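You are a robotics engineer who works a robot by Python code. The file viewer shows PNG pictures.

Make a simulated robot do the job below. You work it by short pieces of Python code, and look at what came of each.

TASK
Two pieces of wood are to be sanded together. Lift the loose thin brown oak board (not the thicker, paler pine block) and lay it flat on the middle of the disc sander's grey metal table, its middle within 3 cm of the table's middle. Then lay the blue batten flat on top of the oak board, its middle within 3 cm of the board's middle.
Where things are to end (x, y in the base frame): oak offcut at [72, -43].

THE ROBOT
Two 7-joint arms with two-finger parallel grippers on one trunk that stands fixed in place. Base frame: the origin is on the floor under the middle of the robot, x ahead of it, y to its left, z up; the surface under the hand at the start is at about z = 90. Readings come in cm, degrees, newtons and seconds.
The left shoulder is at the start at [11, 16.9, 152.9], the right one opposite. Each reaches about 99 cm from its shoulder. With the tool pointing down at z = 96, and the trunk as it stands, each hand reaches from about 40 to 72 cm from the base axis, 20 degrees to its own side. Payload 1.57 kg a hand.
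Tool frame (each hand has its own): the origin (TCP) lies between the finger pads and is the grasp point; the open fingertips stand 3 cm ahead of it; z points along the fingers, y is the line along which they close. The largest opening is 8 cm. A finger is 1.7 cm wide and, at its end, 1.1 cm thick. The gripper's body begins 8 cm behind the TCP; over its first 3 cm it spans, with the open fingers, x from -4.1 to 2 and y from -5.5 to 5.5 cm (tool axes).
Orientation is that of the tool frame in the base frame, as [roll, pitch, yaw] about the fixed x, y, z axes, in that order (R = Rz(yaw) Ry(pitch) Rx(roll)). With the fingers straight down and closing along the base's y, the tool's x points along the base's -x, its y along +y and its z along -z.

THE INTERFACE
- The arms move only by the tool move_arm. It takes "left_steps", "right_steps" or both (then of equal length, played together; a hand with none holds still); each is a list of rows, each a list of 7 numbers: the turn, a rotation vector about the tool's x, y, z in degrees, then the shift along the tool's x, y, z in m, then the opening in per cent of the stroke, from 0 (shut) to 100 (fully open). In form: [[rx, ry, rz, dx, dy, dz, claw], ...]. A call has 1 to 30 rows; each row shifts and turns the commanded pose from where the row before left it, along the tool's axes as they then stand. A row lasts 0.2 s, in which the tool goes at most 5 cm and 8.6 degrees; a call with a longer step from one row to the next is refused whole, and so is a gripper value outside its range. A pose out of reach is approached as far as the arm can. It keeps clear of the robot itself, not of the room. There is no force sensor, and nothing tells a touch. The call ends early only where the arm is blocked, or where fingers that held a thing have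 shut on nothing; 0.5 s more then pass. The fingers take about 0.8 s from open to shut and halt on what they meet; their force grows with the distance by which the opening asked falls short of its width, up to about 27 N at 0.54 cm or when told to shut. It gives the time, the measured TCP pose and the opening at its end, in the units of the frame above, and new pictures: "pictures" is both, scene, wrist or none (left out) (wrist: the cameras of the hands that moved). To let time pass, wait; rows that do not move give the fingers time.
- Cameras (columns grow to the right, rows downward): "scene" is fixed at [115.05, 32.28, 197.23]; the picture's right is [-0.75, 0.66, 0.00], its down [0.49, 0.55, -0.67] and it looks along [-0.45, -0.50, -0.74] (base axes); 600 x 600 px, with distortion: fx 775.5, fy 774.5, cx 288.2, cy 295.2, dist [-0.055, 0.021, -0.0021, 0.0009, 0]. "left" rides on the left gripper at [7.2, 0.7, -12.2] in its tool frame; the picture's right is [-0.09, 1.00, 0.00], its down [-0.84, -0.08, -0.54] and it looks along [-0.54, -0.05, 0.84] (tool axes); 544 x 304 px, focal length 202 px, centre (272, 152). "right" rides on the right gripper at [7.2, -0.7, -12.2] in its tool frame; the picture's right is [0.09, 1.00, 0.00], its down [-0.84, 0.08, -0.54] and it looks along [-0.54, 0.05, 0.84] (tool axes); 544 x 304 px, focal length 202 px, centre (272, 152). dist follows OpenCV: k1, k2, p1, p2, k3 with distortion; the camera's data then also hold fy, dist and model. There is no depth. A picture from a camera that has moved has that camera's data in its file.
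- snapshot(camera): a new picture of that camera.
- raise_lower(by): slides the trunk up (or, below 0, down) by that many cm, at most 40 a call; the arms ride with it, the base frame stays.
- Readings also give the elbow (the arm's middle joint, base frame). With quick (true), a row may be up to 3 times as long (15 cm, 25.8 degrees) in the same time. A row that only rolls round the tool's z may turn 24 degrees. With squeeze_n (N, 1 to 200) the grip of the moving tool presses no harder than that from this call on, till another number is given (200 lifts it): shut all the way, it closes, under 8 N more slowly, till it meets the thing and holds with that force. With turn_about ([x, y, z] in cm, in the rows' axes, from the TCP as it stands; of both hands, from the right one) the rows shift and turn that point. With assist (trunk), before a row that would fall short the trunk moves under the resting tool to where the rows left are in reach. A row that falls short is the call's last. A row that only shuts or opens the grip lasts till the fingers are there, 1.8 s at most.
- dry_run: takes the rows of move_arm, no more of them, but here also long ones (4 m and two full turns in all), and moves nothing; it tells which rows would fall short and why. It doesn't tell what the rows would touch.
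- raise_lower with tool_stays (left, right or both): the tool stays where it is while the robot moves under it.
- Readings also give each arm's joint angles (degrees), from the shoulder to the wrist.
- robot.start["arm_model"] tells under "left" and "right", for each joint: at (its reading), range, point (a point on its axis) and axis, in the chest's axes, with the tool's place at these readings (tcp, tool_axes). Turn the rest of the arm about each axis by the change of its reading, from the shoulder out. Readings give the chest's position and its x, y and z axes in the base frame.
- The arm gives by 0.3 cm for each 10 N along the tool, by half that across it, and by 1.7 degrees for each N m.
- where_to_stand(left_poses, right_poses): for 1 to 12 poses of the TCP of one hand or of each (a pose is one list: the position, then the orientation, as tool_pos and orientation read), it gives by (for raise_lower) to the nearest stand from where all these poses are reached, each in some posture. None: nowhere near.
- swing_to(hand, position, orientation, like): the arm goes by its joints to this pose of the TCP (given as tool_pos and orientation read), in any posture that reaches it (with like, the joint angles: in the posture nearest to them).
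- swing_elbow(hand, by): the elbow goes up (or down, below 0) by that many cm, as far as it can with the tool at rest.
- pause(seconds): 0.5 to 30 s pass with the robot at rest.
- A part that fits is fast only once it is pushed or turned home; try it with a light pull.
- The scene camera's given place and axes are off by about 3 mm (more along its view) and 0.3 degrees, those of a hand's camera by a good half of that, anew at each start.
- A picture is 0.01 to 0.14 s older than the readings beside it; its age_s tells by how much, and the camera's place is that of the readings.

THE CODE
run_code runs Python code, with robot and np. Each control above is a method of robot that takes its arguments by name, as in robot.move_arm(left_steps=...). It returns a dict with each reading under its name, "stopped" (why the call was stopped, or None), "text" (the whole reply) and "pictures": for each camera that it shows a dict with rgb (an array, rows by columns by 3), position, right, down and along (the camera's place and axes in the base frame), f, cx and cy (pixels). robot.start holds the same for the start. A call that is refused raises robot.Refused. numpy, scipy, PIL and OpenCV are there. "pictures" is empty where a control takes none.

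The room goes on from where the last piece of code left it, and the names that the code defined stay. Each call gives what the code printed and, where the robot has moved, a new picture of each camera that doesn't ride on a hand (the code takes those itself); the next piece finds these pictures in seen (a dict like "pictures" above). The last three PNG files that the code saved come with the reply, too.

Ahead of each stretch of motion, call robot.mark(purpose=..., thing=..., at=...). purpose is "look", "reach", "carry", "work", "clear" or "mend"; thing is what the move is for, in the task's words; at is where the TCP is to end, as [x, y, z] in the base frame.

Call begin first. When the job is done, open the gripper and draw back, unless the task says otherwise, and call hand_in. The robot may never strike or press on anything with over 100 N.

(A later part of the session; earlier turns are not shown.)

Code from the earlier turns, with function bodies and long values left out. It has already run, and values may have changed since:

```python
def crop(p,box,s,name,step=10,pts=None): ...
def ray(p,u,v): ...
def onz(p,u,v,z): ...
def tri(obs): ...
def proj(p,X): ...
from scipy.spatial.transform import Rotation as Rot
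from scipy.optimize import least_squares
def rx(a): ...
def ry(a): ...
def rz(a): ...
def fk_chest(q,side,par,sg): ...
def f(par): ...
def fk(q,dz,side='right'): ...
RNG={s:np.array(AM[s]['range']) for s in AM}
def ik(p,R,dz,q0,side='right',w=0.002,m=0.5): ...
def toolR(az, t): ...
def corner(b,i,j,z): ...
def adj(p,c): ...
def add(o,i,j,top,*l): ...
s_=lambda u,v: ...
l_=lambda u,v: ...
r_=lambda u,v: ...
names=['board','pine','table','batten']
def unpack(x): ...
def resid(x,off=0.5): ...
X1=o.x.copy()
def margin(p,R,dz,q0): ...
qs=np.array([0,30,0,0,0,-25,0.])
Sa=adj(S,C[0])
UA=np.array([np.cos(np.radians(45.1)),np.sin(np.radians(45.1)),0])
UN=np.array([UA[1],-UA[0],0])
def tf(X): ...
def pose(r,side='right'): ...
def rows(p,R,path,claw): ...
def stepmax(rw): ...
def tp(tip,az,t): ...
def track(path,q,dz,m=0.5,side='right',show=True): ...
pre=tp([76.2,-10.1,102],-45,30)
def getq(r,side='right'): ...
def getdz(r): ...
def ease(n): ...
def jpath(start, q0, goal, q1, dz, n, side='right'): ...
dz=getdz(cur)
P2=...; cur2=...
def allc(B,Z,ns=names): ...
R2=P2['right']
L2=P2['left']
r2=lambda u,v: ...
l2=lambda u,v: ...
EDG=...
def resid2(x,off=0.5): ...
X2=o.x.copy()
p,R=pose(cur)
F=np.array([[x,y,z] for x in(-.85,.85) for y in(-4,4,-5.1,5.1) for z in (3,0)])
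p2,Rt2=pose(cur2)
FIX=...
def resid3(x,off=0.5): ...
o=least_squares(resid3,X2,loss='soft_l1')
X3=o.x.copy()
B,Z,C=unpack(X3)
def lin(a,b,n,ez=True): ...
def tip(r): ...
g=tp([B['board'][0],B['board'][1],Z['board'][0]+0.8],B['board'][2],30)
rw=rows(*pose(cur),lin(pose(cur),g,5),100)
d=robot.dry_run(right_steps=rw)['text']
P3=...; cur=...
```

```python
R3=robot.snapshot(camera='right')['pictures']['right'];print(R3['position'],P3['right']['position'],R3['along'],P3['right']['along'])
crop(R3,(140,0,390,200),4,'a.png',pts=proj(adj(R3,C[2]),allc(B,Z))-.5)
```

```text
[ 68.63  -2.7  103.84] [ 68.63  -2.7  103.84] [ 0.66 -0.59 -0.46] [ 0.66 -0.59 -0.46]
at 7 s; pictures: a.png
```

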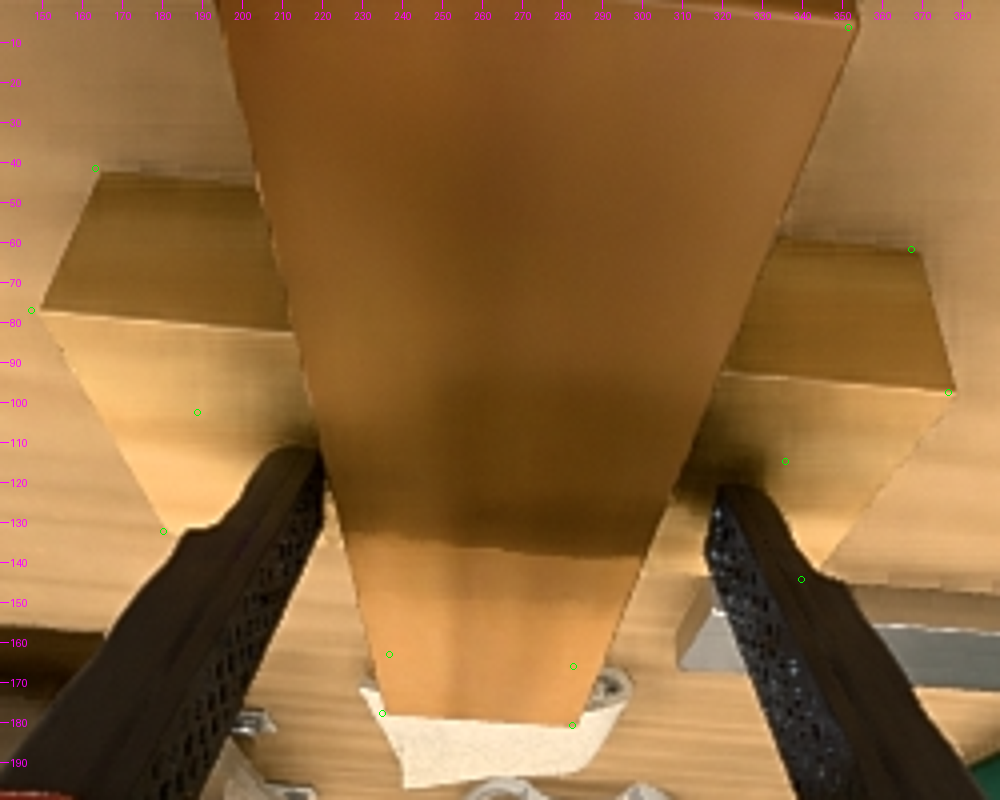

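```python
p,R=pose(cur)
# commanded pose, as it results from all rows so far
def apply(c,rw):
    p,R=c
    for r in rw: p=p+R@np.array(r[3:6])*100; R=R@Rot.from_rotvec(np.radians(r[:3])).as_matrix()
    return p,R
cmd=apply(pre,rw);print(cmd[0])
dv=(np.array([0,-0.3,0])+R.T@[0,0,0.1])/100
rw=[[0,0,0,*map(float,dv),85],[0,0,0,0,0,0,0]]
cur=robot.move_arm(right_steps=rw,pictures='wrist');cmd=apply(cmd,rw);print(cur['text'],tip(cur),cmd[0])
P4=cur['pictures'];cur4=cur
crop(P4['right'],(140,0,390,200),4,'a.png',pts=proj(adj(P4['right'],C[2]),allc(B,Z))-.5)
```

```text
[ 77.59 -11.16  97.  ]
time: 9.9
left_tool_pos: [72.12, 24.63, 117.19]
left_orientation: [179.9, -0.3, -159.8]
left_gripper_width: 7.98
left_joint angles: [7.4, 37.0, -0.1, -2.7, 0.2, -33.5, 13.0]
left_elbow: [52.64, 22.26, 144.33]
right_tool_pos: [77.25, -11.32, 97.03]
right_orientation: [179.8, 29.8, 134.6]
right_gripper_width: 5.94
right_joint angles: [-32.1, 25.8, 11.1, 1.1, -21.4, -22.2, 62.1]
right_elbow: [49.33, -4.58, 124.08]
right joints allow a turn about the tool's z of: [110.0, -250.0]
trunk travel left (down, up): [-79.2, 9.8]
chest position: [0.63, 0.03, 139.39]
chest axes: [[1.0, -0.0001, -0.0038], [0.0001, 1.0, -0.0007], [0.0038, 0.0007, 1.0]] [ 78.3  -12.37  94.43] [ 77.38 -11.38  97.1 ]
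at 10 s; pictures: scene, a.png
```

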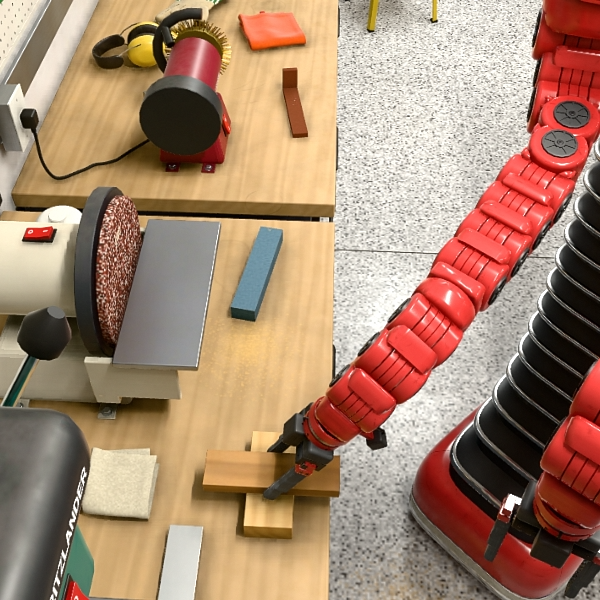

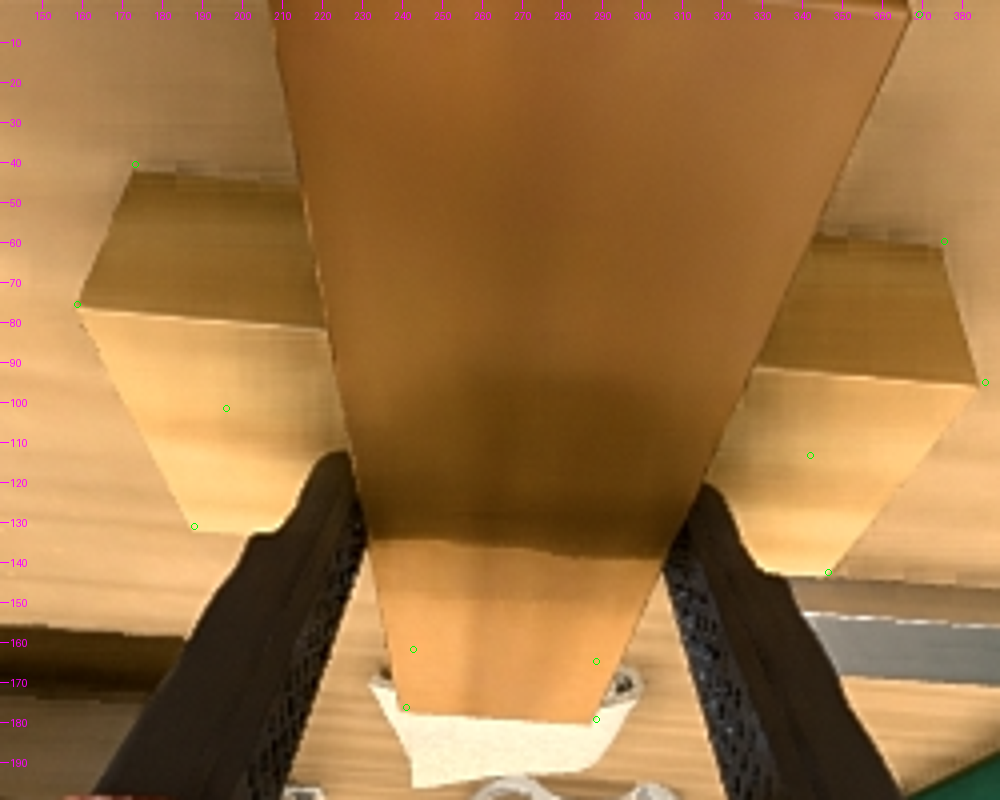

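```python
from scipy.interpolate import PchipInterpolator
TC=np.array([B['table'][0],B['table'][1],0])
def spline(W,n,mk=lambda w:tp(w[:3],w[3],w[4])):
    W=np.array(W,float)
    d=np.maximum(np.linalg.norm(np.diff(W[:,:3],axis=0),axis=1)/3.5,np.linalg.norm(np.diff(W[:,3:],axis=0),axis=1)/7)
    s=np.r_[0,np.cumsum(d)]/d.sum()
    f=PchipInterpolator(s,W)
    return [mk(f(x)) for x in ease(n)]
pg,Rg=pose(cur)
bc=np.array([corner([tip(cur)[0],tip(cur)[1],-45.4,20,6],i,j,z) for i in(-1,1) for j in(-1,1) for z in Z['board']])
bl=(bc-pg)@Rg
t0=cmd[0]+3*cmd[1][:,2]
W=[[*t0,-45.2,29.8],[78.2,-12.7,100,-45,29.8],[77.6,-15.5,107,-35,29.8],[76.5,-22,111,-15,29.8],[75,-29,112,5,29.8],[72.8,-37.5,111.5,29,29.8],[71.25,-42.85,109.7,44,29.8]]
pa=spline(W,20)
q=getq(cur)
for p,R in pa:
    q,e=ik(p,R,dz,q); c=tf(p+bl@R.T)
    print(tf(p+3*R[:,2]),'n max',c[:,1].max().round(1),'along min',c[:,0].min().round(1),'z',c[:,2].min().round(1),round(e,1),q.round())
rw=rows(*cmd,pa,0);print(stepmax(rw))
print(robot.dry_run(right_steps=rows(*cmd,pa+[tp([71.25,-42.85,106.7],44,29.8)],0))['text'])
```

```text
[ 26.62 -17.62  96.03] n max -7.6 along min 23.5 z 95.2 0.0 [-31.  26.  11.   1. -22. -23.  61.]
[ 26.5  -17.61  97.89] n max -7.6 along min 23.4 z 97.1 0.0 [-36.  27.  14.   1. -21. -23.  59.]
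[ 26.31 -17.57 100.02] n max -7.6 along min 23.3 z 99.2 0.0 [-40.  27.  17.   1. -20. -24.  56.]
[ 25.81 -17.3  102.52] n max -7.2 along min 22.5 z 101.7 0.0 [-46.  28.  21.   2. -18. -24.  50.]
[ 24.87 -16.67 105.19] n max -6.4 along min 20.9 z 104.4 0.0 [-52.  29.  26.   2. -16. -24.  41.]
[ 23.71 -15.89 107.27] n max -5.5 along min 18.9 z 106.5 0.0 [-56.  29.  31.   2. -13. -24.  30.]
[ 22.24 -14.85 108.85] n max -4.4 along min 16.6 z 108.1 0.0 [-59.  30.  35.   2. -10. -24.  19.]
[ 20.45 -13.56 110.15] n max -3.2 along min 13.8 z 109.4 0.0 [-52.  23.  35.   9.  15. -30.  14.]
[ 18.56 -12.24 110.99] n max -2.1 along min 11.0 z 110.2 0.0 [-44.  21.  35.  13.  28. -32.   9.]
[ 16.65 -10.96 111.48] n max -1.1 along min 8.3 z 110.7 0.0 [-37.  20.  35.  14.  36. -33.   2.]
[ 14.67  -9.68 111.84] n max -0.3 along min 5.7 z 111.1 0.0 [-32.  20.  35.  14.  42. -33.  -6.]
[ 12.67  -8.43 112.  ] n max 0.4 along min 3.1 z 111.2 0.0 [-27.  20.  35.  14.  45. -34. -16.]
[ 10.71  -7.24 111.97] n max 0.9 along min 0.8 z 111.2 0.0 [-21.  21.  33.  13.  47. -34. -26.]
[  8.8   -6.11 111.87] n max 1.3 along min -1.4 z 111.1 0.0 [-15.  22.  31.  13.  47. -35. -36.]
[  6.97  -5.05 111.72] n max 1.6 along min -3.4 z 110.9 0.0 [ -9.  24.  28.  12.  45. -35. -45.]
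[  5.25  -4.07 111.54] n max 1.8 along min -5.2 z 110.7 0.0 [ -2.  25.  25.  11.  42. -36. -54.]
[  3.67  -3.18 111.24] n max 1.9 along min -6.7 z 110.4 0.0 [  4.  26.  21.  10.  39. -36. -62.]
[  2.26  -2.4  110.72] n max 2.0 along min -8.1 z 109.9 0.0 [ 11.  27.  17.   8.  36. -36. -69.]
[  1.04  -1.74 110.17] n max 2.0 along min -9.2 z 109.4 0.0 [ 18.  28.  13.   6.  33. -35. -75.]
[  0.05  -1.21 109.7 ] n max 2.0 along min -10.0 z 108.9 0.0 [ 26.  30.   8.   4.  30. -33. -79.]
(np.float64(6.8), np.float64(2.9))
every row is in reach
at 10 s; pictures: scene
```

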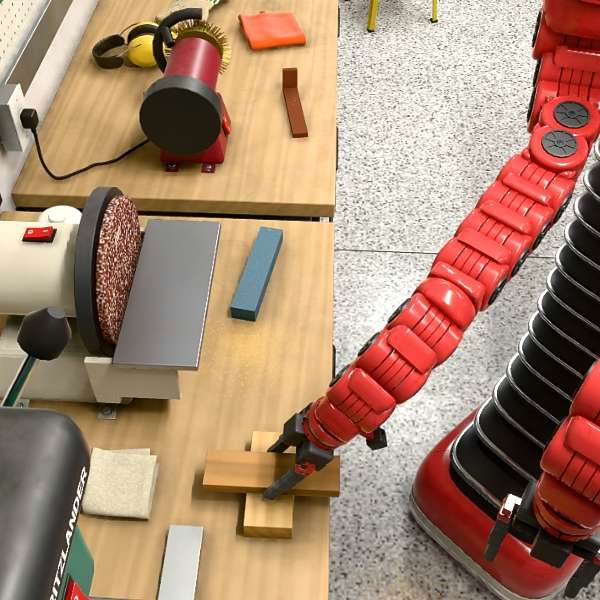

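```python
W=[[*t0,-45.2,29.8],[78.7,-12.7,100,-45,29.8],[79.2,-15.5,107,-35,29.8],[79,-22,111,-13,29.8],[77.3,-29,112,8,29.8],[73.8,-37.5,111.5,30,29.8],[71.25,-42.85,109.7,44,29.8]]
pa=spline(W,20)
q=getq(cur)
for p,R in pa[::2]:
    q,e=ik(p,R,dz,q); c=tf(p+bl@R.T)
    print(c[:,1].max().round(1),c[:,0].min().round(1),c[:,2].min().round(1),round(e,1),q.round())
rw=rows(*cmd,pa,0);print(stepmax(rw))
d=robot.dry_run(right_steps=rows(*cmd,pa+[tp([71.25,-42.85,106.7],44,29.8)],0))['text'];print(d)
if d.startswith('every'):
    robot.mark(purpose='carry',thing='oak board',at=[float(v) for v in tp([71.25,-42.85,106.7],44,29.8)[0]])
    cur=robot.move_arm(right_steps=rw,pictures='both');cmd=apply(cmd,rw);print(cur['text'],tip(cur),cmd[0])
    P5=cur['pictures'];cur5=cur
    p,R=pose(cur)
    crop(P5['right'],(100,0,444,250),3,'a.png',step=20,pts=proj(adj(P5['right'],C[2]),np.r_[allc(B,Z,['table']),p+bl@R.T])-.5)
    crop(P5['scene'],(80,170,280,390),5,'b.png',pts=proj(adj(P5['scene'],C[0]),np.r_[allc(B,Z,['table']),p+bl@R.T])-.5)
```

```text
-7.5 23.6 95.2 0.0 [-30.  26.  10.   1. -22. -23.  62.]
-7.2 23.6 99.2 0.0 [-37.  27.  15.   1. -21. -24.  57.]
-5.5 21.8 104.4 0.0 [-45.  29.  22.   2. -17. -24.  42.]
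-3.2 18.1 107.9 0.0 [-51.  30.  30.   2. -11. -24.  21.]
-0.7 13.2 110.0 0.0 [-51.  31.  35.   2.  -2. -24.  -4.]
1.0 8.3 110.9 0.0 [-43.  28.  35.   6.  17. -28. -22.]
1.9 3.2 111.2 0.0 [-33.  29.  35.   5.  24. -29. -42.]
2.3 -1.8 111.0 0.0 [-20.  29.  31.   5.  28. -31. -59.]
2.3 -5.9 110.5 0.0 [ -4.  30.  24.   4.  29. -33. -72.]
2.1 -8.9 109.4 0.0 [ 13.  31.  16.   3.  29. -33. -80.]
(np.float64(6.9), np.float64(3.0))
every row is in reach
time: 15.2
left_tool_pos: [72.34, 24.58, 117.24]
left_orientation: [179.9, -0.3, -159.8]
left_gripper_width: 7.98
left_joint angles: [6.8, 37.1, 0.3, -2.8, -0.1, -33.4, 12.7]
left_elbow: [52.28, 21.9, 144.32]
right_tool_pos: [70.0, -43.78, 112.36]
right_orientation: [-179.9, 29.6, -136.3]
right_gripper_width: 5.94
right_joint angles: [15.8, 31.4, 14.8, 1.7, 28.0, -32.9, -84.4]
right_elbow: [45.05, -40.0, 135.11]
right joints allow a turn about the tool's z of: [260.0, -100.0]
trunk travel left (down, up): [-79.2, 9.8]
chest position: [0.47, -0.07, 139.31]
chest axes: [[1.0, -0.0001, -0.0038], [0.0001, 1.0, 0.0006], [0.0038, -0.0006, 1.0]] [ 71.07 -42.76 109.75] [ 70.18 -43.89 112.3 ]
at 15 s; pictures: scene, a.png, b.png
```

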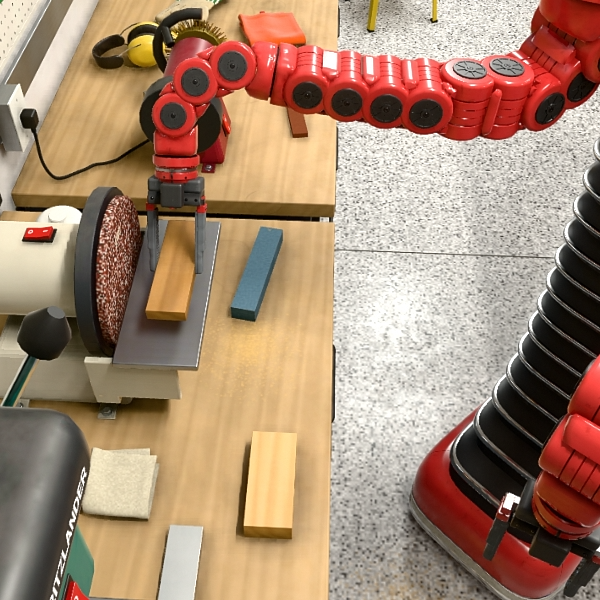

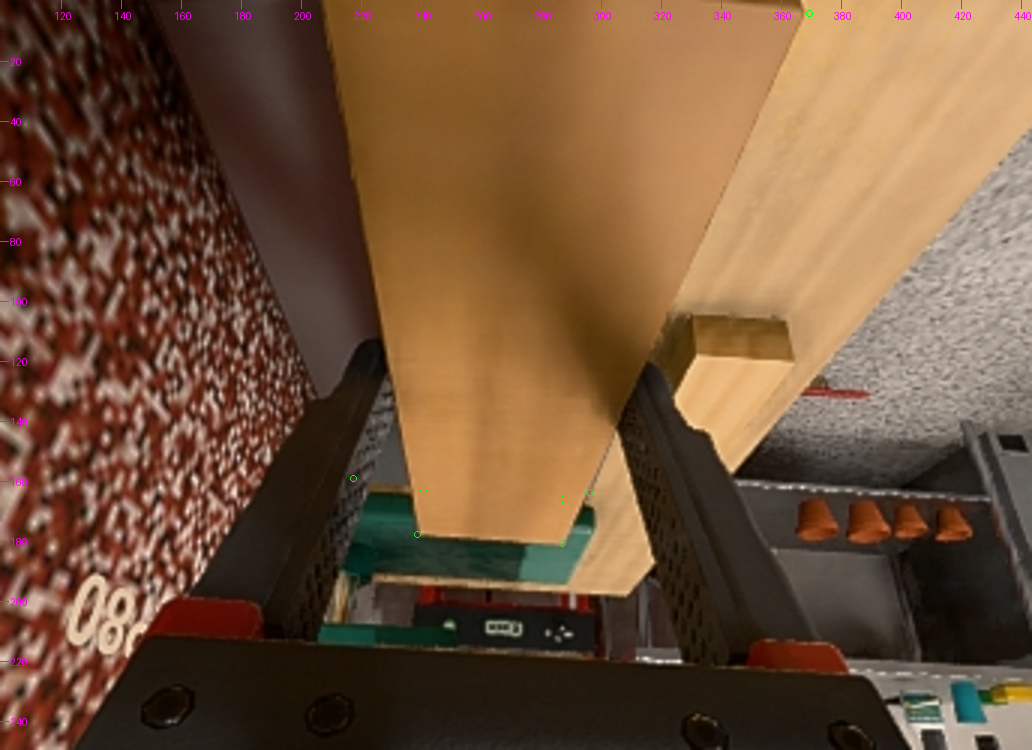

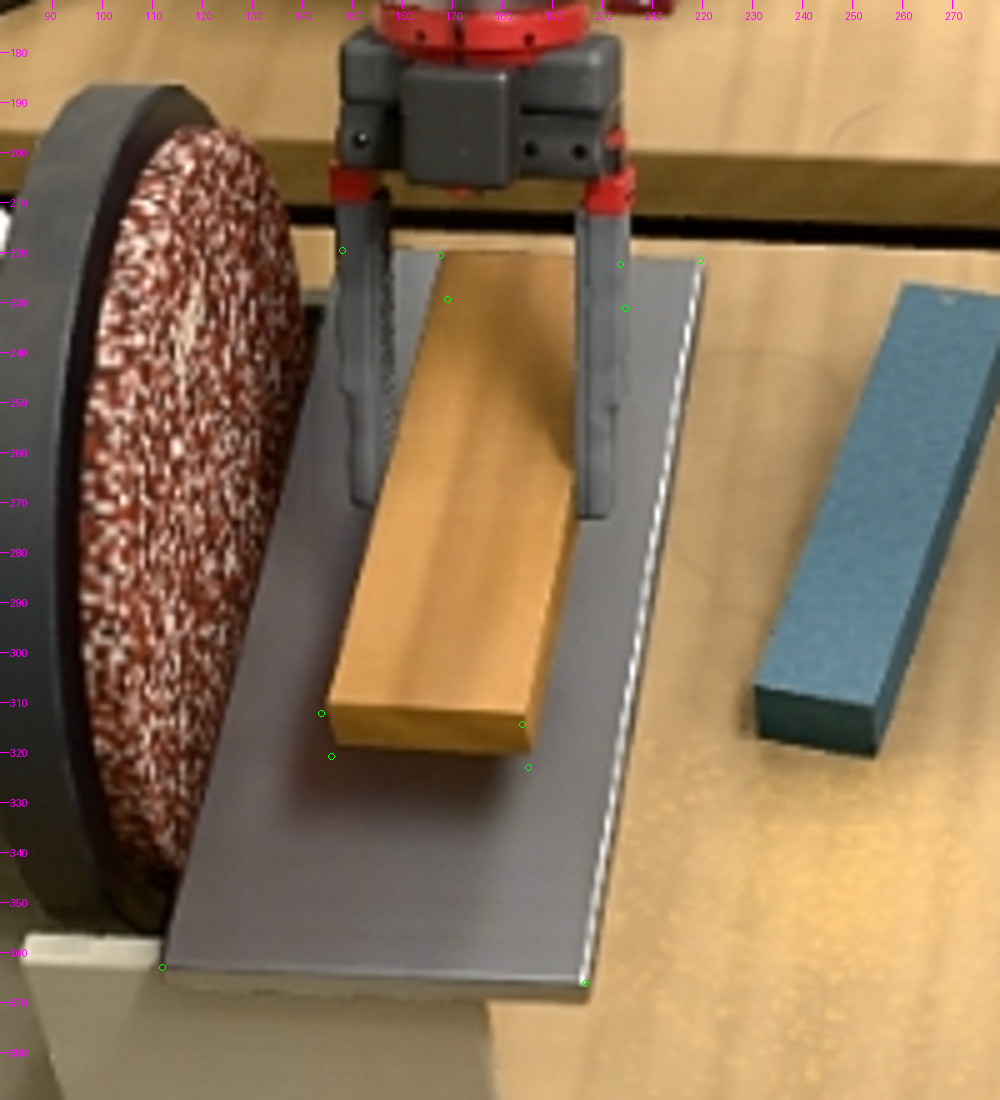

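```python
g=tp([71.35,-42.8,106.6],44.6,29.9)
rw=rows(*cmd,lin(cmd,g,4),0)
d=robot.dry_run(right_steps=rw)['text'];print(d)
if d.startswith('every'):
    cur=robot.move_arm(right_steps=rw,pictures='both');cmd=apply(cmd,rw);print(cur['text'],tip(cur),cmd[0])
    P6=cur['pictures'];cur6=cur
    p,R=pose(cur)
    crop(P6['right'],(100,0,444,250),3,'a.png',step=20,pts=proj(adj(P6['right'],C[2]),np.r_[allc(B,Z,['table']),p+bl@R.T])-.5)
    crop(P6['scene'],(80,170,280,390),5,'b.png',pts=proj(adj(P6['scene'],C[0]),np.r_[allc(B,Z,['table']),p+bl@R.T])-.5)
```

```text
every row is in reach
time: 16.5
left_tool_pos: [72.33, 24.58, 117.24]
left_orientation: [179.9, -0.3, -159.8]
left_gripper_width: 7.98
left_joint angles: [6.8, 37.0, 0.3, -2.8, -0.1, -33.4, 12.7]
left_elbow: [52.28, 21.9, 144.32]
right_tool_pos: [70.15, -43.8, 109.31]
right_orientation: [-179.7, 29.8, -135.6]
right_gripper_width: 5.94
right_joint angles: [18.0, 30.4, 13.3, 1.4, 29.6, -31.6, -86.0]
right_elbow: [45.29, -40.24, 133.34]
right joints allow a turn about the tool's z of: [260.0, -90.0]
trunk travel left (down, up): [-79.2, 9.8]
chest position: [0.45, -0.06, 139.31]
chest axes: [[1.0, 0.0, -0.0037], [0.0, 1.0, 0.0006], [0.0037, -0.0006, 1.0]] [ 71.23 -42.77 106.71] [ 70.29 -43.85 109.2 ]
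at 16 s; pictures: scene, a.png, b.png
```

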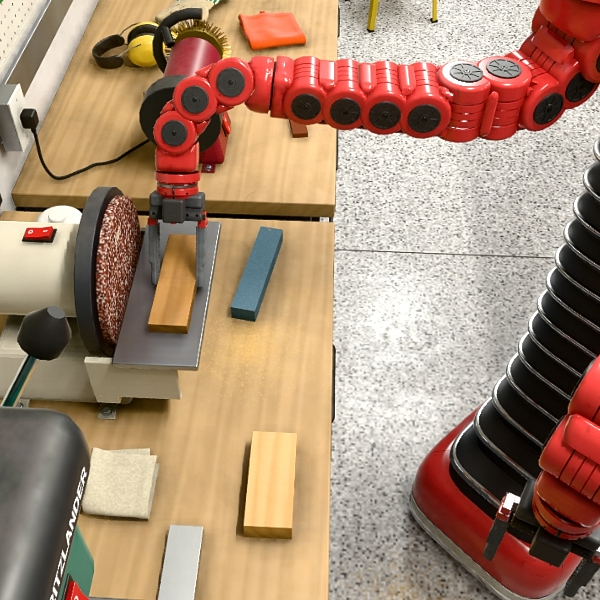

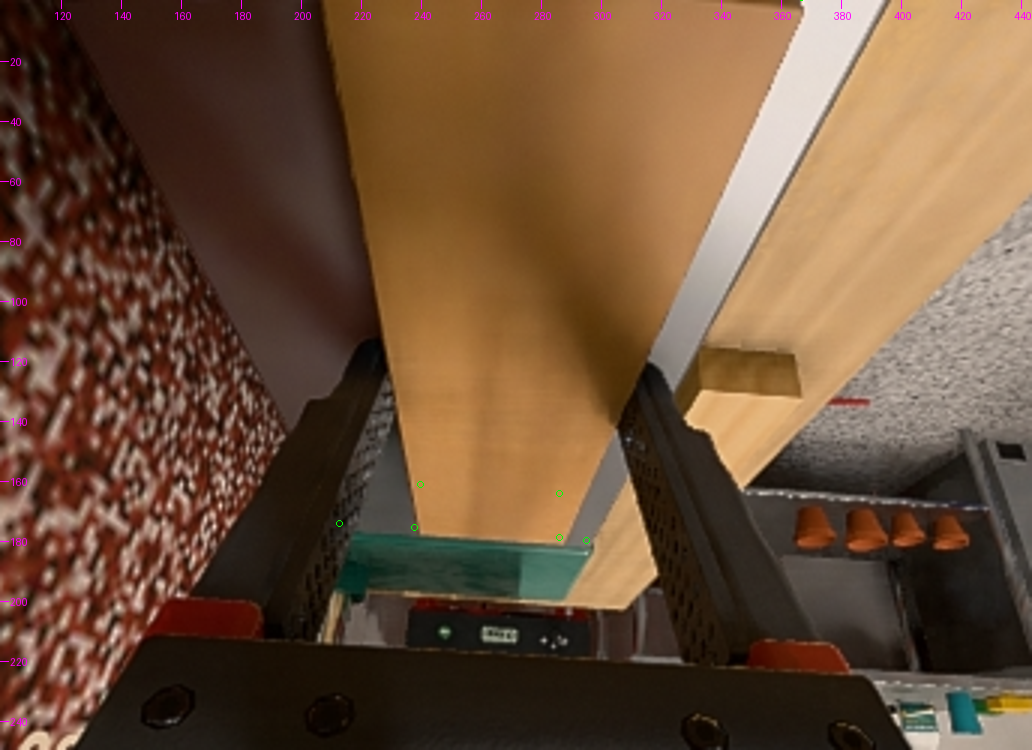

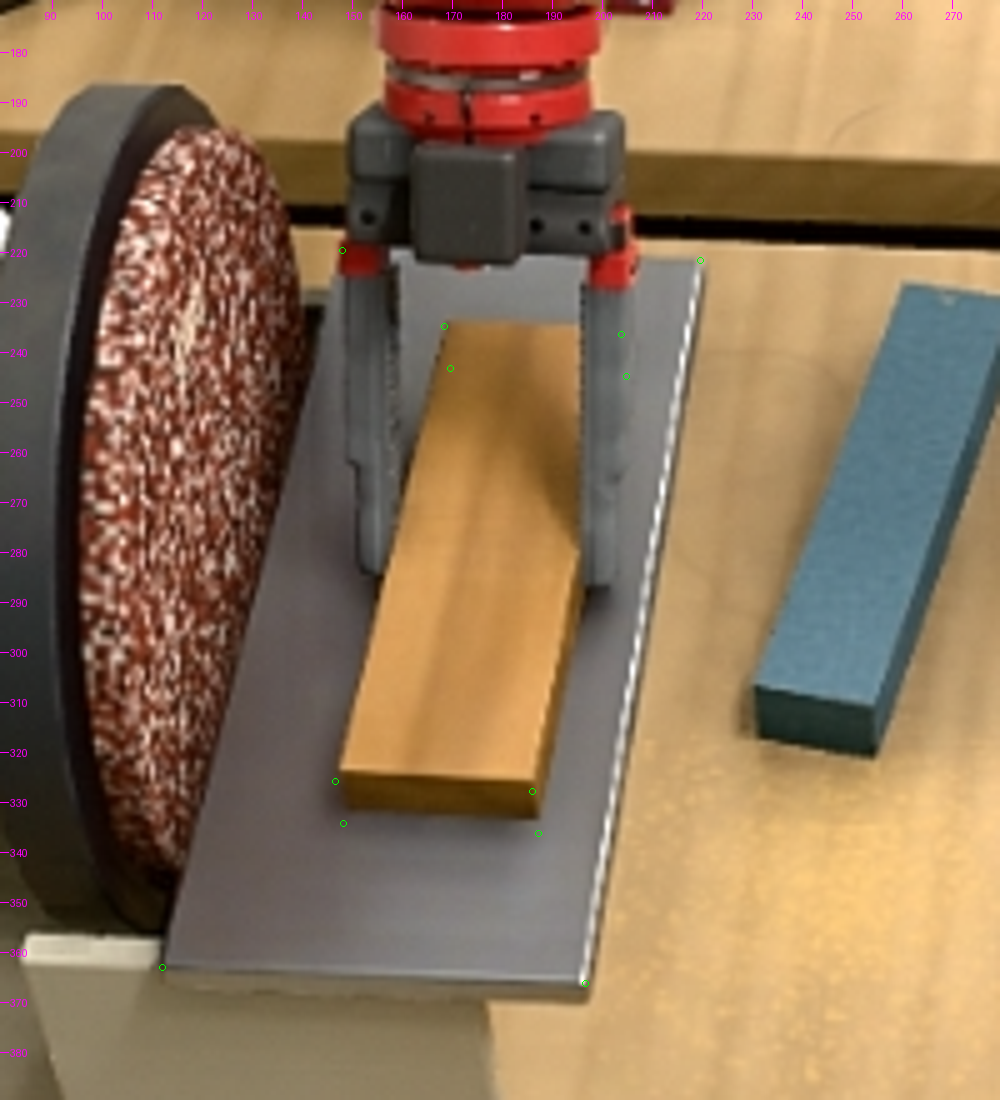

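```python
for t in (30,35):
    for z in (108.8,112):
        print(t,z,[round(float(margin(*tp([71.3,-42.8,z],44.5,t),d_,qs)),1) for d_ in (2,0,-2,-5)])
print('now',margin(*pose(cur),dz,qs))
qA=np.array([8,32,35,-11,24,-21,-127.])
for d_ in (1,0,-5):
  for t in (30,35):
    for z in (90.9,94,97):
        q,e=ik(*tp([50.6,-47.8,z],35,t),d_,qA,m=1);print(d_,t,z,round(e,1),q.round())
q0=getq(cur)
for d_ in (0,):
    q1,e=ik(*tp([50.9,-47.6,95.5],35,35),d_,qA,m=1)
    for s in np.linspace(0,1,11):
        p,R,a=fk(q0+(q1-q0)*s,d_); print(tf(p+R@[0,-5,3]),tf(p+R@[0,5,3]),tf(p+R@[9,-2,-11]),Rot.from_matrix(R).as_euler('xyz',degrees=True))
```

```text
30 108.8 [0.8, 1.0, 1.1, 1.3]
30 112 [1.1, 1.2, 1.3, 1.3]
35 108.8 [0.9, 1.1, 1.3, 1.5]
35 112 [1.2, 1.4, 1.5, 1.6]
now 1.3521036742804418
1 30 90.9 0.0 [  12.   29.   30.  -11.   35.  -21. -130.]
1 30 94 0.0 [   9.   32.   34.  -11.   27.  -21. -128.]
1 30 97 0.0 [  14.   36.   35.  -14.   13.  -18. -125.]
1 35 90.9 0.0 [  17.   28.   29.  -10.   42.  -22. -134.]
1 35 94 0.0 [  13.   31.   33.  -11.   33.  -22. -132.]
1 35 97 0.0 [  14.   34.   35.  -12.   22.  -21. -130.]
0 30 90.9 0.0 [  11.   30.   32.  -11.   33.  -21. -129.]
0 30 94 0.0 [  10.   33.   35.  -12.   22.  -20. -127.]
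0 30 97 0.4 [  14.   36.   35.  -14.   12.  -19. -124.]
0 35 90.9 0.0 [  16.   29.   30.  -11.   39.  -22. -134.]
0 35 94 0.0 [  12.   31.   34.  -11.   30.  -22. -132.]
0 35 97 0.0 [  16.   35.   35.  -13.   18.  -20. -129.]
-5 30 90.9 0.0 [  14.   36.   35.  -14.   14.  -19. -125.]
-5 30 94 1.4 [  13.   36.   35.  -12.   11.  -21. -121.]
-5 30 97 2.6 [  11.   36.   35.  -10.   10.  -24. -118.]
-5 35 90.9 0.0 [  14.   34.   35.  -12.   23.  -21. -130.]
-5 35 94 0.7 [  16.   36.   35.  -13.   15.  -21. -127.]
-5 35 97 2.1 [  15.   36.   35.  -11.   15.  -24. -124.]
[  0.07   3.41 112.13] [  0.21  -6.59 112.04] [-14.68   0.13 119.71] [-179.4    30.04 -135.39]
[ -2.91   3.79 110.47] [ -2.52  -6.2  110.34] [-17.59   0.12 118.02] [-179.16   30.14 -136.7 ]
[ -5.79   3.8  108.78] [ -5.17  -6.18 108.62] [-20.4   -0.24 116.28] [-178.98   30.29 -137.95]
[ -8.5    3.43 107.06] [ -7.66  -6.54 106.89] [-23.05  -0.94 114.5 ] [-178.88   30.5  -139.15]
[-10.99   2.7  105.32] [ -9.95  -7.24 105.15] [-25.48  -1.96 112.68] [-178.85   30.79 -140.28]
[-13.2    1.64 103.57] [-11.98  -8.28 103.41] [-27.66  -3.28 110.84] [-178.91   31.17 -141.34]
[-15.08   0.28 101.84] [-13.7   -9.62 101.7 ] [-29.52  -4.86 108.99] [-179.03   31.65 -142.3 ]
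[-16.58  -1.34 100.14] [-15.08 -11.23 100.03] [-31.03  -6.66 107.14] [-179.22   32.26 -143.16]
[-17.68  -3.19  98.5 ] [-16.07 -13.06  98.42] [-32.16  -8.65 105.31] [-179.46   33.01 -143.9 ]
[-18.35  -5.21  96.94] [-16.65 -15.06  96.9 ] [-32.89 -10.78 103.52] [-179.73   33.92 -144.52]
[-18.56  -7.35  95.5 ] [-16.8 -17.2  95.5] [-33.2  -13.   101.81] [ 180.   35. -145.]
at 16 s; pictures: none, as the robot has not moved
```

```python
def sdbox(P,lo,hi):
    c=(np.array(lo)+hi)/2;h=(np.array(hi)-lo)/2;d=np.abs(P-c)-h
    return np.linalg.norm(np.maximum(d,0),axis=-1)+np.minimum(d.max(-1),0)
HP=np.array([[x,y,z] for x in(-.85,.85) for y in(-5.1,-4,4,5.1) for z in (3,)]+[[0,y,z] for y in (-5.5,5.5) for z in(0,-3,-6,-9,-12)]+[[-4.1,y,-8] for y in(-2,2)]+[[9.5,y,-11] for y in(-2.7,1.3)])
def clear(P,board=True):
    T=tf(P)
    d=np.minimum(sdbox(T,[-16.5,-6.3,97],[16.5,10,106]),sdbox(T,[-15,7.2,97],[15,12,125]))
    if board: d=np.minimum(d,sdbox(T,[-10,-4.3,106],[10,1.7,108]))
    return d
mult=np.array([1,3,2,4,1,3,1])
def optimise(q0,q1,dz,N,pts,cl,init,tilt,wt=0.05,m=1.5,zmin=None):
    lo,hi=RNG['right'][:,0]+m,RNG['right'][:,1]-m
    def f(x):
        Q=np.vstack([q0,x.reshape(-1,7),q1]); F=[fk(q,dz) for q in Q]
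        T=np.array([p+3*R[:,2] for p,R,_ in F])
        r=[(np.diff(Q,axis=0)*mult).ravel()*0.03,(np.diff(Q,2,axis=0)*mult).ravel()*0.12,np.diff(T,axis=0).ravel()*0.4,np.diff(T,2,axis=0).ravel()*0.8]
        for k,(p,R,_) in enumerate(F[1:-1]):
            Pw=p+pts@R.T
            r.append(np.maximum(cl[k]-clear(Pw),0)*3)
            r.append(np.maximum(zmin[k]-Pw[:,2],0)*3)
            up=R@toolR(0,tilt).T@[0,0,1]; r.append(np.degrees(up[:2])*wt)
        return np.concatenate(r)
    o=least_squares(f,np.clip(init,lo+.01,hi-.01).ravel(),bounds=(np.tile(lo,N),np.tile(hi,N)),max_nfev=40)
    return np.vstack([q0,o.x.reshape(-1,7),q1]),o.cost
def report(Q,dz,pts):
    for q in Q:
        p,R,_=fk(q,dz);print(tf(p+3*R[:,2]).round(1),Rot.from_matrix(R).as_euler('xyz',degrees=True).round(),clear(p+pts@R.T).min().round(1),q.round())
import time
SOL={}
for d_,tl,zz in ((-5,35,93.5),(0,33,96)):
    t_=time.time()
    qa,e=ik(*tp([70.7,-43,111],44.5,30),d_,getq(cur))
    qb,e=ik(*tp([50.8,-47.65,zz],35,tl),d_,qA,m=1);print(e)
    N=9
    init=[ik(*a,d_,qa+(qb-qa)*(k+1)/(N+1),w=0.05)[0] for k,a in enumerate(spline([[70.7,-43,111,44.5,30],[61,-40,110,42,30],[54,-44,103,38,32],[50.8,-47.65,zz,35,tl]],N+1)[:-1])]
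    Q,c=optimise(qa,qb,d_,N,HP,[3]*N,np.array(init),tl,zmin=[94]*N);SOL[d_]=Q
    print(d_,c,time.time()-t_);report(Q,d_,HP)
```

```text
0.5040225850326931
-5 53.0207426469133 4.055359125137329
[ -0.4  -1.5 111. ] [-180.   30. -135.] 2.7 [ 20.  32.  12.   1.  28. -33. -84.]
[ -0.6  -3.6 111.4] [-180.   29. -133.] 3.0 [  7.  34.  21.  -0.  22. -33. -92.]
[ -1.1  -5.8 111.8] [-178.   29. -130.] 3.5 [ -5.  35.  29.  -1.  16. -33. -99.]
[ -1.8  -8.2 111.1] [-177.   28. -124.] 2.9 [ -12.   35.   33.   -0.   12.  -34. -105.]
[ -3.5 -11.4 108.5] [ 178.   28. -124.] 1.9 [ -12.   35.   34.   -1.   10.  -35. -109.]
[ -8.1 -15.2 102.7] [ 167.   28. -133.] 2.2 [  -6.   35.   34.   -5.    7.  -33. -110.]
[-13.1 -15.8  98.8] [ 161.   31. -147.] 2.9 [   4.   35.   34.   -7.   11.  -31. -109.]
[-16.  -14.7  96.4] [ 165.   32. -149.] 3.3 [   9.   34.   34.   -9.   13.  -28. -114.]
[-17.5 -13.3  95. ] [ 172.   33. -145.] 3.0 [  12.   35.   34.  -10.   14.  -25. -120.]
[-18.  -12.1  94.3] [ 178.   34. -142.] 2.8 [  14.   35.   34.  -12.   14.  -23. -126.]
[-17.8 -12.   93.3] [ 179.   35. -145.] 3.7 [  16.   36.   35.  -13.   16.  -21. -127.]
0.0010870656510056811
0 18.840778094517418 2.0951976776123047
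[ -0.4  -1.5 111. ] [-180.   30. -136.] 2.7 [ 22.  30.  11.   1.  30. -31. -86.]
[ -0.4  -3.8 111.6] [-179.   27. -130.] 3.3 [  9.  32.  19.  -0.  24. -32. -94.]
[ -0.4  -6.3 111.9] [-179.   26. -126.] 3.6 [  -1.   34.   25.   -2.   18.  -31. -102.]
[ -0.7  -9.1 111.2] [-179.   27. -123.] 2.9 [  -9.   35.   31.   -3.   13.  -31. -108.]
[ -1.6 -11.9 109.1] [ 178.   29. -124.] 2.5 [ -11.   35.   33.   -4.   11.  -31. -111.]
[ -3.5 -14.4 106. ] [ 172.   33. -129.] 2.8 [  -7.   35.   34.   -7.   12.  -30. -114.]
[ -6.1 -15.8 102.8] [ 169.   35. -135.] 3.0 [  -1.   35.   34.   -9.   14.  -28. -117.]
[ -9.  -16.2 100.3] [ 169.   36. -140.] 3.2 [   4.   35.   34.  -11.   14.  -25. -120.]
[-11.9 -15.7  98.3] [ 171.   35. -142.] 3.3 [   9.   35.   34.  -12.   15.  -23. -123.]
[-14.9 -14.5  96.8] [ 174.   34. -144.] 2.8 [  13.   35.   34.  -13.   16.  -21. -125.]
[-17.8 -12.3  96. ] [ 180.   33. -145.] 1.8 [  14.   35.   35.  -13.   19.  -20. -128.]
at 16 s; pictures: none, as the robot has not moved
```

```python
def ikc(p,R,dz,q0):
    # posture farthest from the limits, near q0
    lo,hi=RNG['right'].T
    def f(q):
        pp,RR,_=fk(q,dz)
        return np.concatenate([pp-p,Rot.from_matrix(RR@R.T).as_rotvec()*30,0.3*((2*q-lo-hi)/(hi-lo))**4,(q-q0)*mult*0.0005])
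    o=least_squares(f,np.clip(q0,lo+.6,hi-.6),bounds=(lo+.5,hi-.5),max_nfev=80);return o.x,np.linalg.norm(o.fun[:6])
Wd=[[71.2,-42.8,106.7,44.5,30],[70.5,-43,110.5,44.5,30],[66,-42.5,111.5,43,30],[60,-42,110.5,41,30],[54,-44,106,37,30],[51,-47,99,35,30],[50.6,-47.8,95,35,30],[50.6,-47.8,90.9,35,30]]
for d_ in (-5,0):
    q=np.array([19,10,31,15,80,-32,-76.])
    for w in Wd[::-1]:
        q,e=ikc(*tp(w[:3],w[3],w[4]),d_,q);print(d_,tf(w[:3]).round(1),round(e,1),q.round(),fk(q,d_)[2][[3,5,9,11,13],2].round())
pa=spline(Wd,20)
print(robot.dry_run(right_steps=rows(*cmd,pa,100))['text'])
pa=[tp([70.9,-43,109],44.5,30)]+[fk(q,-5)[:2] for q in SOL[-5]]+[tp([50.8,-47.65,90.9],35,35)]
print(robot.dry_run(right_steps=rows(*cmd,pa,100))['text'])
```

```text
-5 [-18.  -12.3  90.9] 0.0 [ 29.  11.  25.  17.  72. -34. -74.] [128. 119. 114. 117. 112.]
-5 [-18.  -12.3  95. ] 0.0 [ 30.  12.  26.  18.  76. -35. -68.] [128. 120. 116. 120. 116.]
-5 [-17.2 -12.6  99. ] 0.0 [ 31.  13.  27.  20.  80. -37. -62.] [129. 120. 118. 124. 120.]
-5 [-12.9 -12.6 106. ] 0.0 [ 24.  15.  31.  20.  86. -38. -55.] [129. 121. 122. 130. 127.]
-5 [ -7.3  -9.8 110.5] 1.8 [  6.  18.  35.  16.  80. -38. -61.] [129. 123. 126. 133. 131.]
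-5 [ -3.4  -5.2 111.5] 0.0 [ -4.  31.  30.   3.  27. -36. -91.] [132. 133. 135. 138. 133.]
-5 [ -0.6  -1.6 110.5] 0.0 [ 19.  31.  13.   2.  29. -33. -84.] [132. 133. 135. 137. 132.]
-5 [  0.   -1.3 106.7] 0.0 [ 26.  30.   8.   2.  30. -32. -83.] [131. 131. 132. 134. 128.]
0 [-18.  -12.3  90.9] 0.0 [ 27.  11.  23.  15.  68. -31. -81.] [133. 124. 116. 118. 112.]
0 [-18.  -12.3  95. ] 0.0 [ 28.  11.  24.  17.  71. -33. -75.] [133. 124. 118. 121. 116.]
0 [-17.2 -12.6  99. ] 0.0 [ 30.  11.  26.  19.  75. -35. -68.] [133. 124. 120. 124. 120.]
0 [-12.9 -12.6 106. ] 0.0 [ 27.  13.  27.  20.  80. -37. -58.] [134. 125. 124. 130. 127.]
0 [ -7.3  -9.8 110.5] 0.0 [ 13.  17.  29.  16.  73. -38. -63.] [134. 128. 128. 135. 132.]
0 [ -3.4  -5.2 111.5] 0.0 [ -4.  30.  30.   2.  31. -34. -94.] [136. 136. 138. 139. 133.]
0 [ -0.6  -1.6 110.5] 0.0 [ 21.  30.  12.   1.  30. -31. -86.] [136. 136. 137. 138. 132.]
0 [  0.   -1.3 106.7] 0.2 [ 35.  29.   1.   0.  30. -28. -84.] [136. 136. 135. 135. 128.]
right hand would fall short: row 8, 9, 10, 11, 12 (row 8: joint 3, 6 at its end (1 is at the shoulder); short by 0.5 cm and 0.0 degrees; another posture of the arm reaches the last pose; with assist the robot looks for a place from which the rows are in reach)
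every row is in reach
at 16 s; pictures: scene
```

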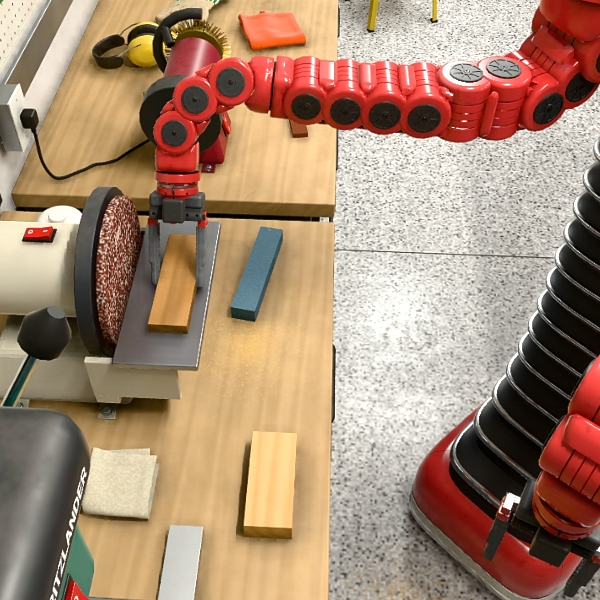

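```python
def tpr(w):
    # tip xyz, azimuth, lean along the wood, lean sideways (wrist toward the disc)
    R=rz(np.radians(w[3]))@rx(np.radians(w[5]))@ry(-np.radians(w[4]))@np.diag([-1,1,-1])
    return np.array(w[:3],float)-3*R[:,2],R
def T2(a,n,z): return list(TC+a*UA+n*UN+[0,0,z])
print(tf(tpr([*T2(0,0,100),45,30,10])[0]))
t0=cmd[0]+3*cmd[1][:,2]
def Wout(ro,am=0):
    return [[*t0,44.6,29.9,0],[*T2(-0.5,-1.6,110.3),44.6,30,0],[*T2(-2.5+am*.5,-5.5,112),44,30,ro*.5],[*T2(-6+am,-11,111),42,30,ro],[*T2(-11+am,-14.5,106.5),39,30,ro],[*T2(-16.5,-13.6,100),36,30,ro*.3],[*T2(-18,-12.4,96.5),35,30,0]]
for ro in (4,7,10):
  for am in (0,3):
    pa=spline(Wout(ro,am),16,tpr)
    print(ro,am,min(clear(p+HP@R.T).min() for p,R in pa[3:]).round(1),robot.dry_run(right_steps=rows(*cmd,pa+[tp([50.6,-47.8,90.9],35,30)],100))['text'])
pa=spline(Wout(7,0),16,tpr);q=track(pa,getq(cur),dz)
```

```text
[ -1.5    0.45 102.56]
4 0 1.8 right hand would fall short: row 8, 9, 10, 11, 12, 13, 14, 15, 16, 17 (row 8: joint 3, 6 at its end (1 is at the shoulder); short by 2.3 cm and 1.0 degrees; another posture of the arm reaches the last pose; with assist the robot looks for a place from which the rows are in reach)
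4 3 1.8 right hand would fall short: row 7, 8, 9, 10, 11, 12, 13, 14, 15, 16, 17 (row 7: joint 3, 6 at its end (1 is at the shoulder); short by 0.6 cm and 0.0 degrees; another posture of the arm reaches the last pose; with assist the robot looks for a place from which the rows are in reach)
7 0 1.8 right hand would fall short: row 8, 9, 10, 11, 12, 13, 14, 15, 16, 17 (row 8: joint 3, 6 at its end (1 is at the shoulder); short by 0.8 cm and 0.0 degrees; another posture of the arm reaches the last pose; with assist the robot looks for a place from which the rows are in reach)
7 3 1.8 right hand would fall short: row 8, 9, 10, 11, 12, 13, 14, 15, 16, 17 (row 8: joint 3, 6 at its end (1 is at the shoulder); short by 2.0 cm and 1.0 degrees; another posture of the arm reaches the last pose; with assist the robot looks for a place from which the rows are in reach)
10 0 1.8 right hand would fall short: row 9, 10, 11, 12, 13, 14, 15, 16, 17 (row 9: joint 3, 6 at its end (1 is at the shoulder); short by 2.0 cm and 1.0 degrees; another posture of the arm reaches the last pose; with assist the robot looks for a place from which the rows are in reach)
10 3 1.8 right hand would fall short: row 9, 10, 11, 12, 13, 14, 15, 16, 17 (row 9: joint 3, 6 at its end (1 is at the shoulder); short by 2.9 cm and 1.0 degrees; another posture of the arm reaches the last pose; with assist the robot looks for a place from which the rows are in reach)
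[ 71.2 -42.9 108.2] [ -0.   -1.2 108.2] 0.0 [ 26.  31.   8.   1.  29. -31. -84.]
[ 70.8 -43.  109.8] [ -0.3  -1.4 109.8] 0.0 [ 21.  31.  11.   1.  28. -32. -85.]
[ 69.9 -42.8 110.9] [ -0.8  -2.2 110.9] 0.0 [ 16.  32.  16.   1.  28. -33. -86.]
[ 67.8 -42.1 111.8] [ -1.8  -4.2 111.8] 0.0 [  7.  32.  22.   2.  26. -35. -88.]
[ 65.4 -41.3 112. ] [ -3.   -6.4 112. ] 0.0 [ -1.  33.  28.   2.  24. -37. -90.]
[ 62.8 -40.6 111.6] [ -4.3  -8.8 111.6] 0.0 [ -8.  33.  33.   2.  23. -38. -91.]
[ 60.2 -40.2 111.1] [ -5.9 -10.9 111.1] 0.8 [-10.  36.  35.  -1.  10. -35. -96.]
[ 57.8 -40.4 109.9] [ -7.7 -12.5 109.9] 2.2 [ -8.  36.  35.  -1.   9. -35. -98.]
[ 55.5 -40.8 108.1] [ -9.6 -13.8 108.1] 3.4 [  -5.   36.   35.   -3.    8.  -34. -101.]
[ 53.8 -41.4 106.2] [-11.2 -14.6 106.2] 3.9 [  -2.   36.   35.   -4.    7.  -33. -103.]
[ 52.5 -42.5 104.4] [-12.9 -14.7 104.4] 4.2 [   1.   36.   35.   -5.    7.  -31. -106.]
[ 51.5 -44.  102.5] [-14.7 -14.4 102.5] 4.1 [   4.   36.   35.   -7.    7.  -29. -109.]
[ 50.9 -45.3 100.8] [-16.1 -13.9 100.8] 3.8 [   7.   36.   35.   -8.    8.  -27. -113.]
[ 50.7 -46.3  99.1] [-16.9 -13.3  99.1] 3.3 [   9.   36.   35.   -9.    8.  -26. -115.]
[ 50.6 -47.1  97.7] [-17.6 -12.8  97.7] 2.7 [  10.   36.   35.  -10.    8.  -24. -117.]
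[ 50.6 -47.7  96.5] [-18.  -12.4  96.5] 2.2 [  11.   36.   35.  -11.    9.  -23. -119.]
at 16 s; pictures: scene
```

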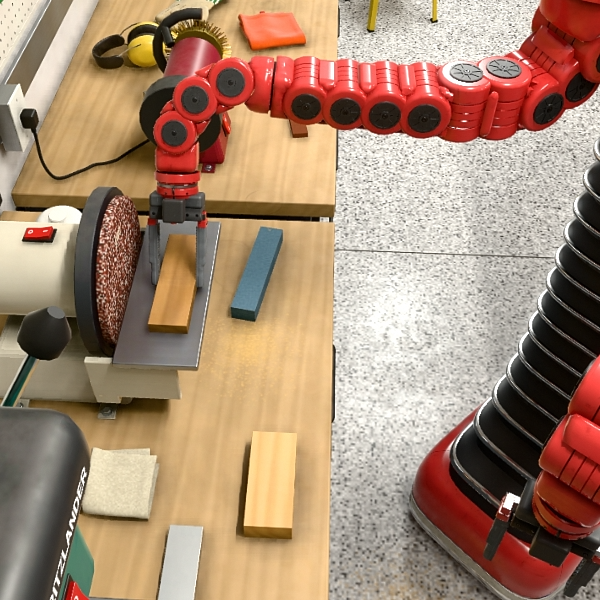

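```python
qa,e=ik(*tp(T2(-0.5,-1.6,110.8),44.6,30),dz,getq(cur))
qb,e=ik(*tp(T2(-18,-12.4,97),35,30),dz,np.array([22,12,31,18,80,-35,-66.]),m=1.5);print(qb,e)
print('joint line');report([qa+(qb-qa)*s for s in np.linspace(0,1,9)],dz,HP)
N=9
init=np.array([qa+(qb-qa)*(k+1)/(N+1)+np.sin(np.pi*(k+1)/(N+1))*np.array([-18,0,8,2,0,0,0]) for k in range(N)])
Q,c=optimise(qa,qb,dz,N,HP,[3]*N,init,30,zmin=[96]*N);print(c);report(Q,dz,HP)
pa=[tp([70.9,-43,109],44.5,30)]+[fk(q,dz)[:2] for q in Q]+[tp([50.6,-47.8,90.9],35,30)]
print(robot.dry_run(right_steps=rows(*cmd,pa,100))['text'])
QB=Q
```

```text
[ 24.96  11.71  30.6   17.63  82.39 -35.14 -68.  ] 4.95499460254247e-05
joint line
[ -0.5  -1.6 110.8] [-180.   30. -135.] 2.5 [ 19.  32.  13.   1.  28. -33. -85.]
[ -3.1  -0.5 108.7] [ 180.   33. -141.] 0.3 [ 20.  29.  15.   3.  35. -33. -83.]
[ -6.1   0.1 106.7] [ 180.   35. -145.] -0.6 [ 21.  27.  17.   5.  42. -33. -81.]
[ -9.2   0.  105. ] [-180.   36. -148.] -1.5 [ 21.  24.  20.   7.  48. -34. -79.]
[-12.1  -0.8 103.4] [-179.   37. -150.] -2.7 [ 22.  22.  22.  10.  55. -34. -76.]
[-14.5  -2.5 101.9] [-178.   36. -150.] -1.5 [ 23.  19.  24.  12.  62. -34. -74.]
[-16.3  -4.9 100.4] [-178.   35. -149.] 0.2 [ 24.  17.  26.  14.  69. -35. -72.]
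[-17.5  -8.2  98.8] [-178.   33. -147.] 1.2 [ 24.  14.  28.  16.  76. -35. -70.]
[-18.  -12.4  97. ] [-180.   30. -145.] 1.9 [ 25.  12.  31.  18.  82. -35. -68.]
11.395831161988719
[ -0.5  -1.6 110.8] [-180.   30. -135.] 2.5 [ 19.  32.  13.   1.  28. -33. -85.]
[ -3.6  -1.4 111.3] [ 179.   33. -141.] 3.0 [ 16.  30.  18.   4.  34. -35. -82.]
[ -6.7  -1.4 111.4] [ 179.   34. -145.] 3.0 [ 13.  28.  23.   7.  41. -37. -79.]
[ -9.8  -1.8 111.1] [ 180.   34. -149.] 3.0 [ 11.  26.  27.   9.  48. -37. -75.]
[-12.7  -2.5 110.4] [-180.   33. -153.] 3.5 [ 10.  23.  30.  10.  56. -37. -70.]
[-15.2  -3.6 109.4] [-179.   32. -156.] 3.1 [ 11.  21.  33.  12.  63. -37. -66.]
[-17.3  -4.9 107.9] [-180.   31. -158.] 2.9 [ 13.  19.  34.  13.  70. -37. -62.]
[-18.6  -6.5 105.7] [ 179.   30. -158.] 3.0 [ 16.  17.  34.  14.  75. -37. -61.]
[-19.2  -8.4 103. ] [ 178.   29. -156.] 3.4 [ 19.  15.  34.  15.  78. -37. -61.]
[-19.  -10.3 100. ] [ 178.   30. -152.] 2.9 [ 22.  13.  32.  16.  81. -36. -63.]
[-18.  -12.4  97. ] [-180.   30. -145.] 1.9 [ 25.  12.  31.  18.  82. -35. -68.]
every row is in reach
at 16 s; pictures: scene
```

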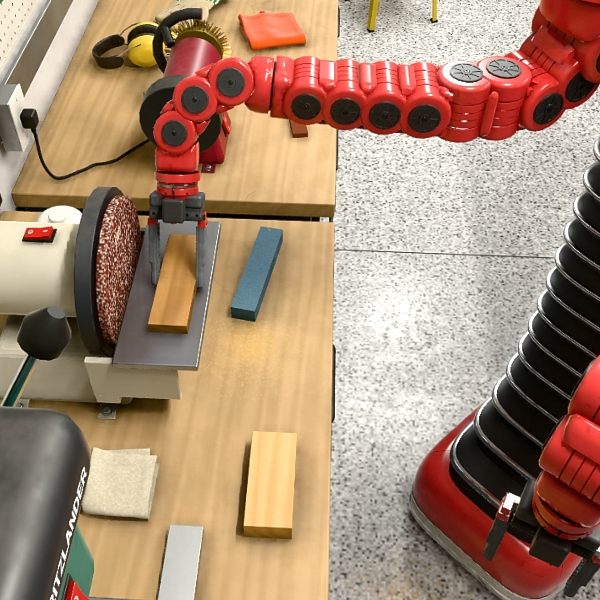

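```python
print('grinder foot',tf(onz(Sa,193,168,90)),tf(onz(Sa,193,168,96)))
gB=tp([50.6,-47.8,90.95],35,30)
bw=np.array([corner([50.6,-47.8,35,22,4.5],i,j,z) for i in np.linspace(-1,1,9) for j in(-1,1) for z in Z['batten']])
BL=(bw-gB[0])@gB[1]
HPc=HP.copy();HPc[:18,1]-=np.sign(HPc[:18,1])*1.75
PB=np.r_[BL,HPc]
qa,e=ik(*tp(T2(-18,-13,96),35.5,30),dz,QB[-1],m=1.5)
qb,e=ik(*tp(T2(0,-1.3,111.8),44.6,30),dz,getq(cur),m=1.5)
init=[];q=qa
for a in spline([[*T2(-18,-13,96),35.5,30],[*T2(-17.5,-13,105),35,30],[*T2(-15,-9,111),33,30],[*T2(-8,-3,112.5),36,30],[*T2(0,-1.3,111.8),44.6,30]],12)[:-1]:
    q,e=ik(*a,dz,q,m=1.5);init.append(q)
Q,c=optimise(qa,qb,dz,11,PB,[2.8]*11,np.array(init),30,zmin=[94]*11);print(c);report(Q,dz,PB)
QC=Q
pa=[tp([70.9,-43,109],44.5,30)]+[fk(q,dz)[:2] for q in QB]+[gB]+[fk(q,dz)[:2] for q in QC]+[tp(T2(0,-1.3,108.9),44.6,30)]
print(len(pa),robot.dry_run(right_steps=rows(*cmd,pa,100))['text'])
```

```text
grinder foot [-50.6   4.5  90. ] [-43.07   2.95  96.  ]
10.16394091927617
[-18. -13.  96.] [ 180.   30. -145.] 2.6 [ 25.  11.  30.  18.  83. -35. -68.]
[-16.1 -13.1  98.7] [ 180.   30. -143.] 3.0 [ 23.  12.  32.  18.  86. -36. -66.]
[-14.2 -13.1 101.4] [ 180.   31. -141.] 3.3 [ 21.  13.  33.  18.  88. -36. -63.]
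[-12.4 -12.9 104. ] [-179.   31. -140.] 3.1 [ 19.  14.  34.  18.  89. -37. -61.]
[-10.5 -12.4 106.4] [-178.   32. -138.] 2.8 [ 16.  15.  34.  18.  89. -37. -60.]
[ -8.7 -11.1 108.6] [-176.   33. -137.] 2.8 [ 14.  16.  34.  18.  88. -37. -60.]
[ -7.1  -9.5 110.3] [-174.   33. -137.] 2.8 [ 10.  17.  34.  17.  83. -37. -60.]
[ -5.5  -7.5 111.5] [-173.   34. -138.] 2.8 [  8.  19.  33.  16.  77. -37. -62.]
[ -4.1  -5.6 112.2] [-174.   35. -139.] 2.8 [  7.  21.  31.  14.  69. -37. -65.]
[ -2.8  -3.9 112.5] [-177.   36. -141.] 2.9 [  8.  24.  27.  11.  58. -37. -69.]
[ -1.8  -2.7 112.6] [ 180.   36. -142.] 2.8 [ 11.  27.  22.   8.  47. -37. -74.]
[ -0.8  -1.9 112.4] [ 178.   34. -140.] 2.8 [ 17.  30.  16.   5.  36. -36. -78.]
[ -0.   -1.3 111.8] [-180.   30. -135.] 2.8 [ 23.  32.  10.   1.  28. -33. -83.]
27 every row is in reach
at 16 s; pictures: scene
```

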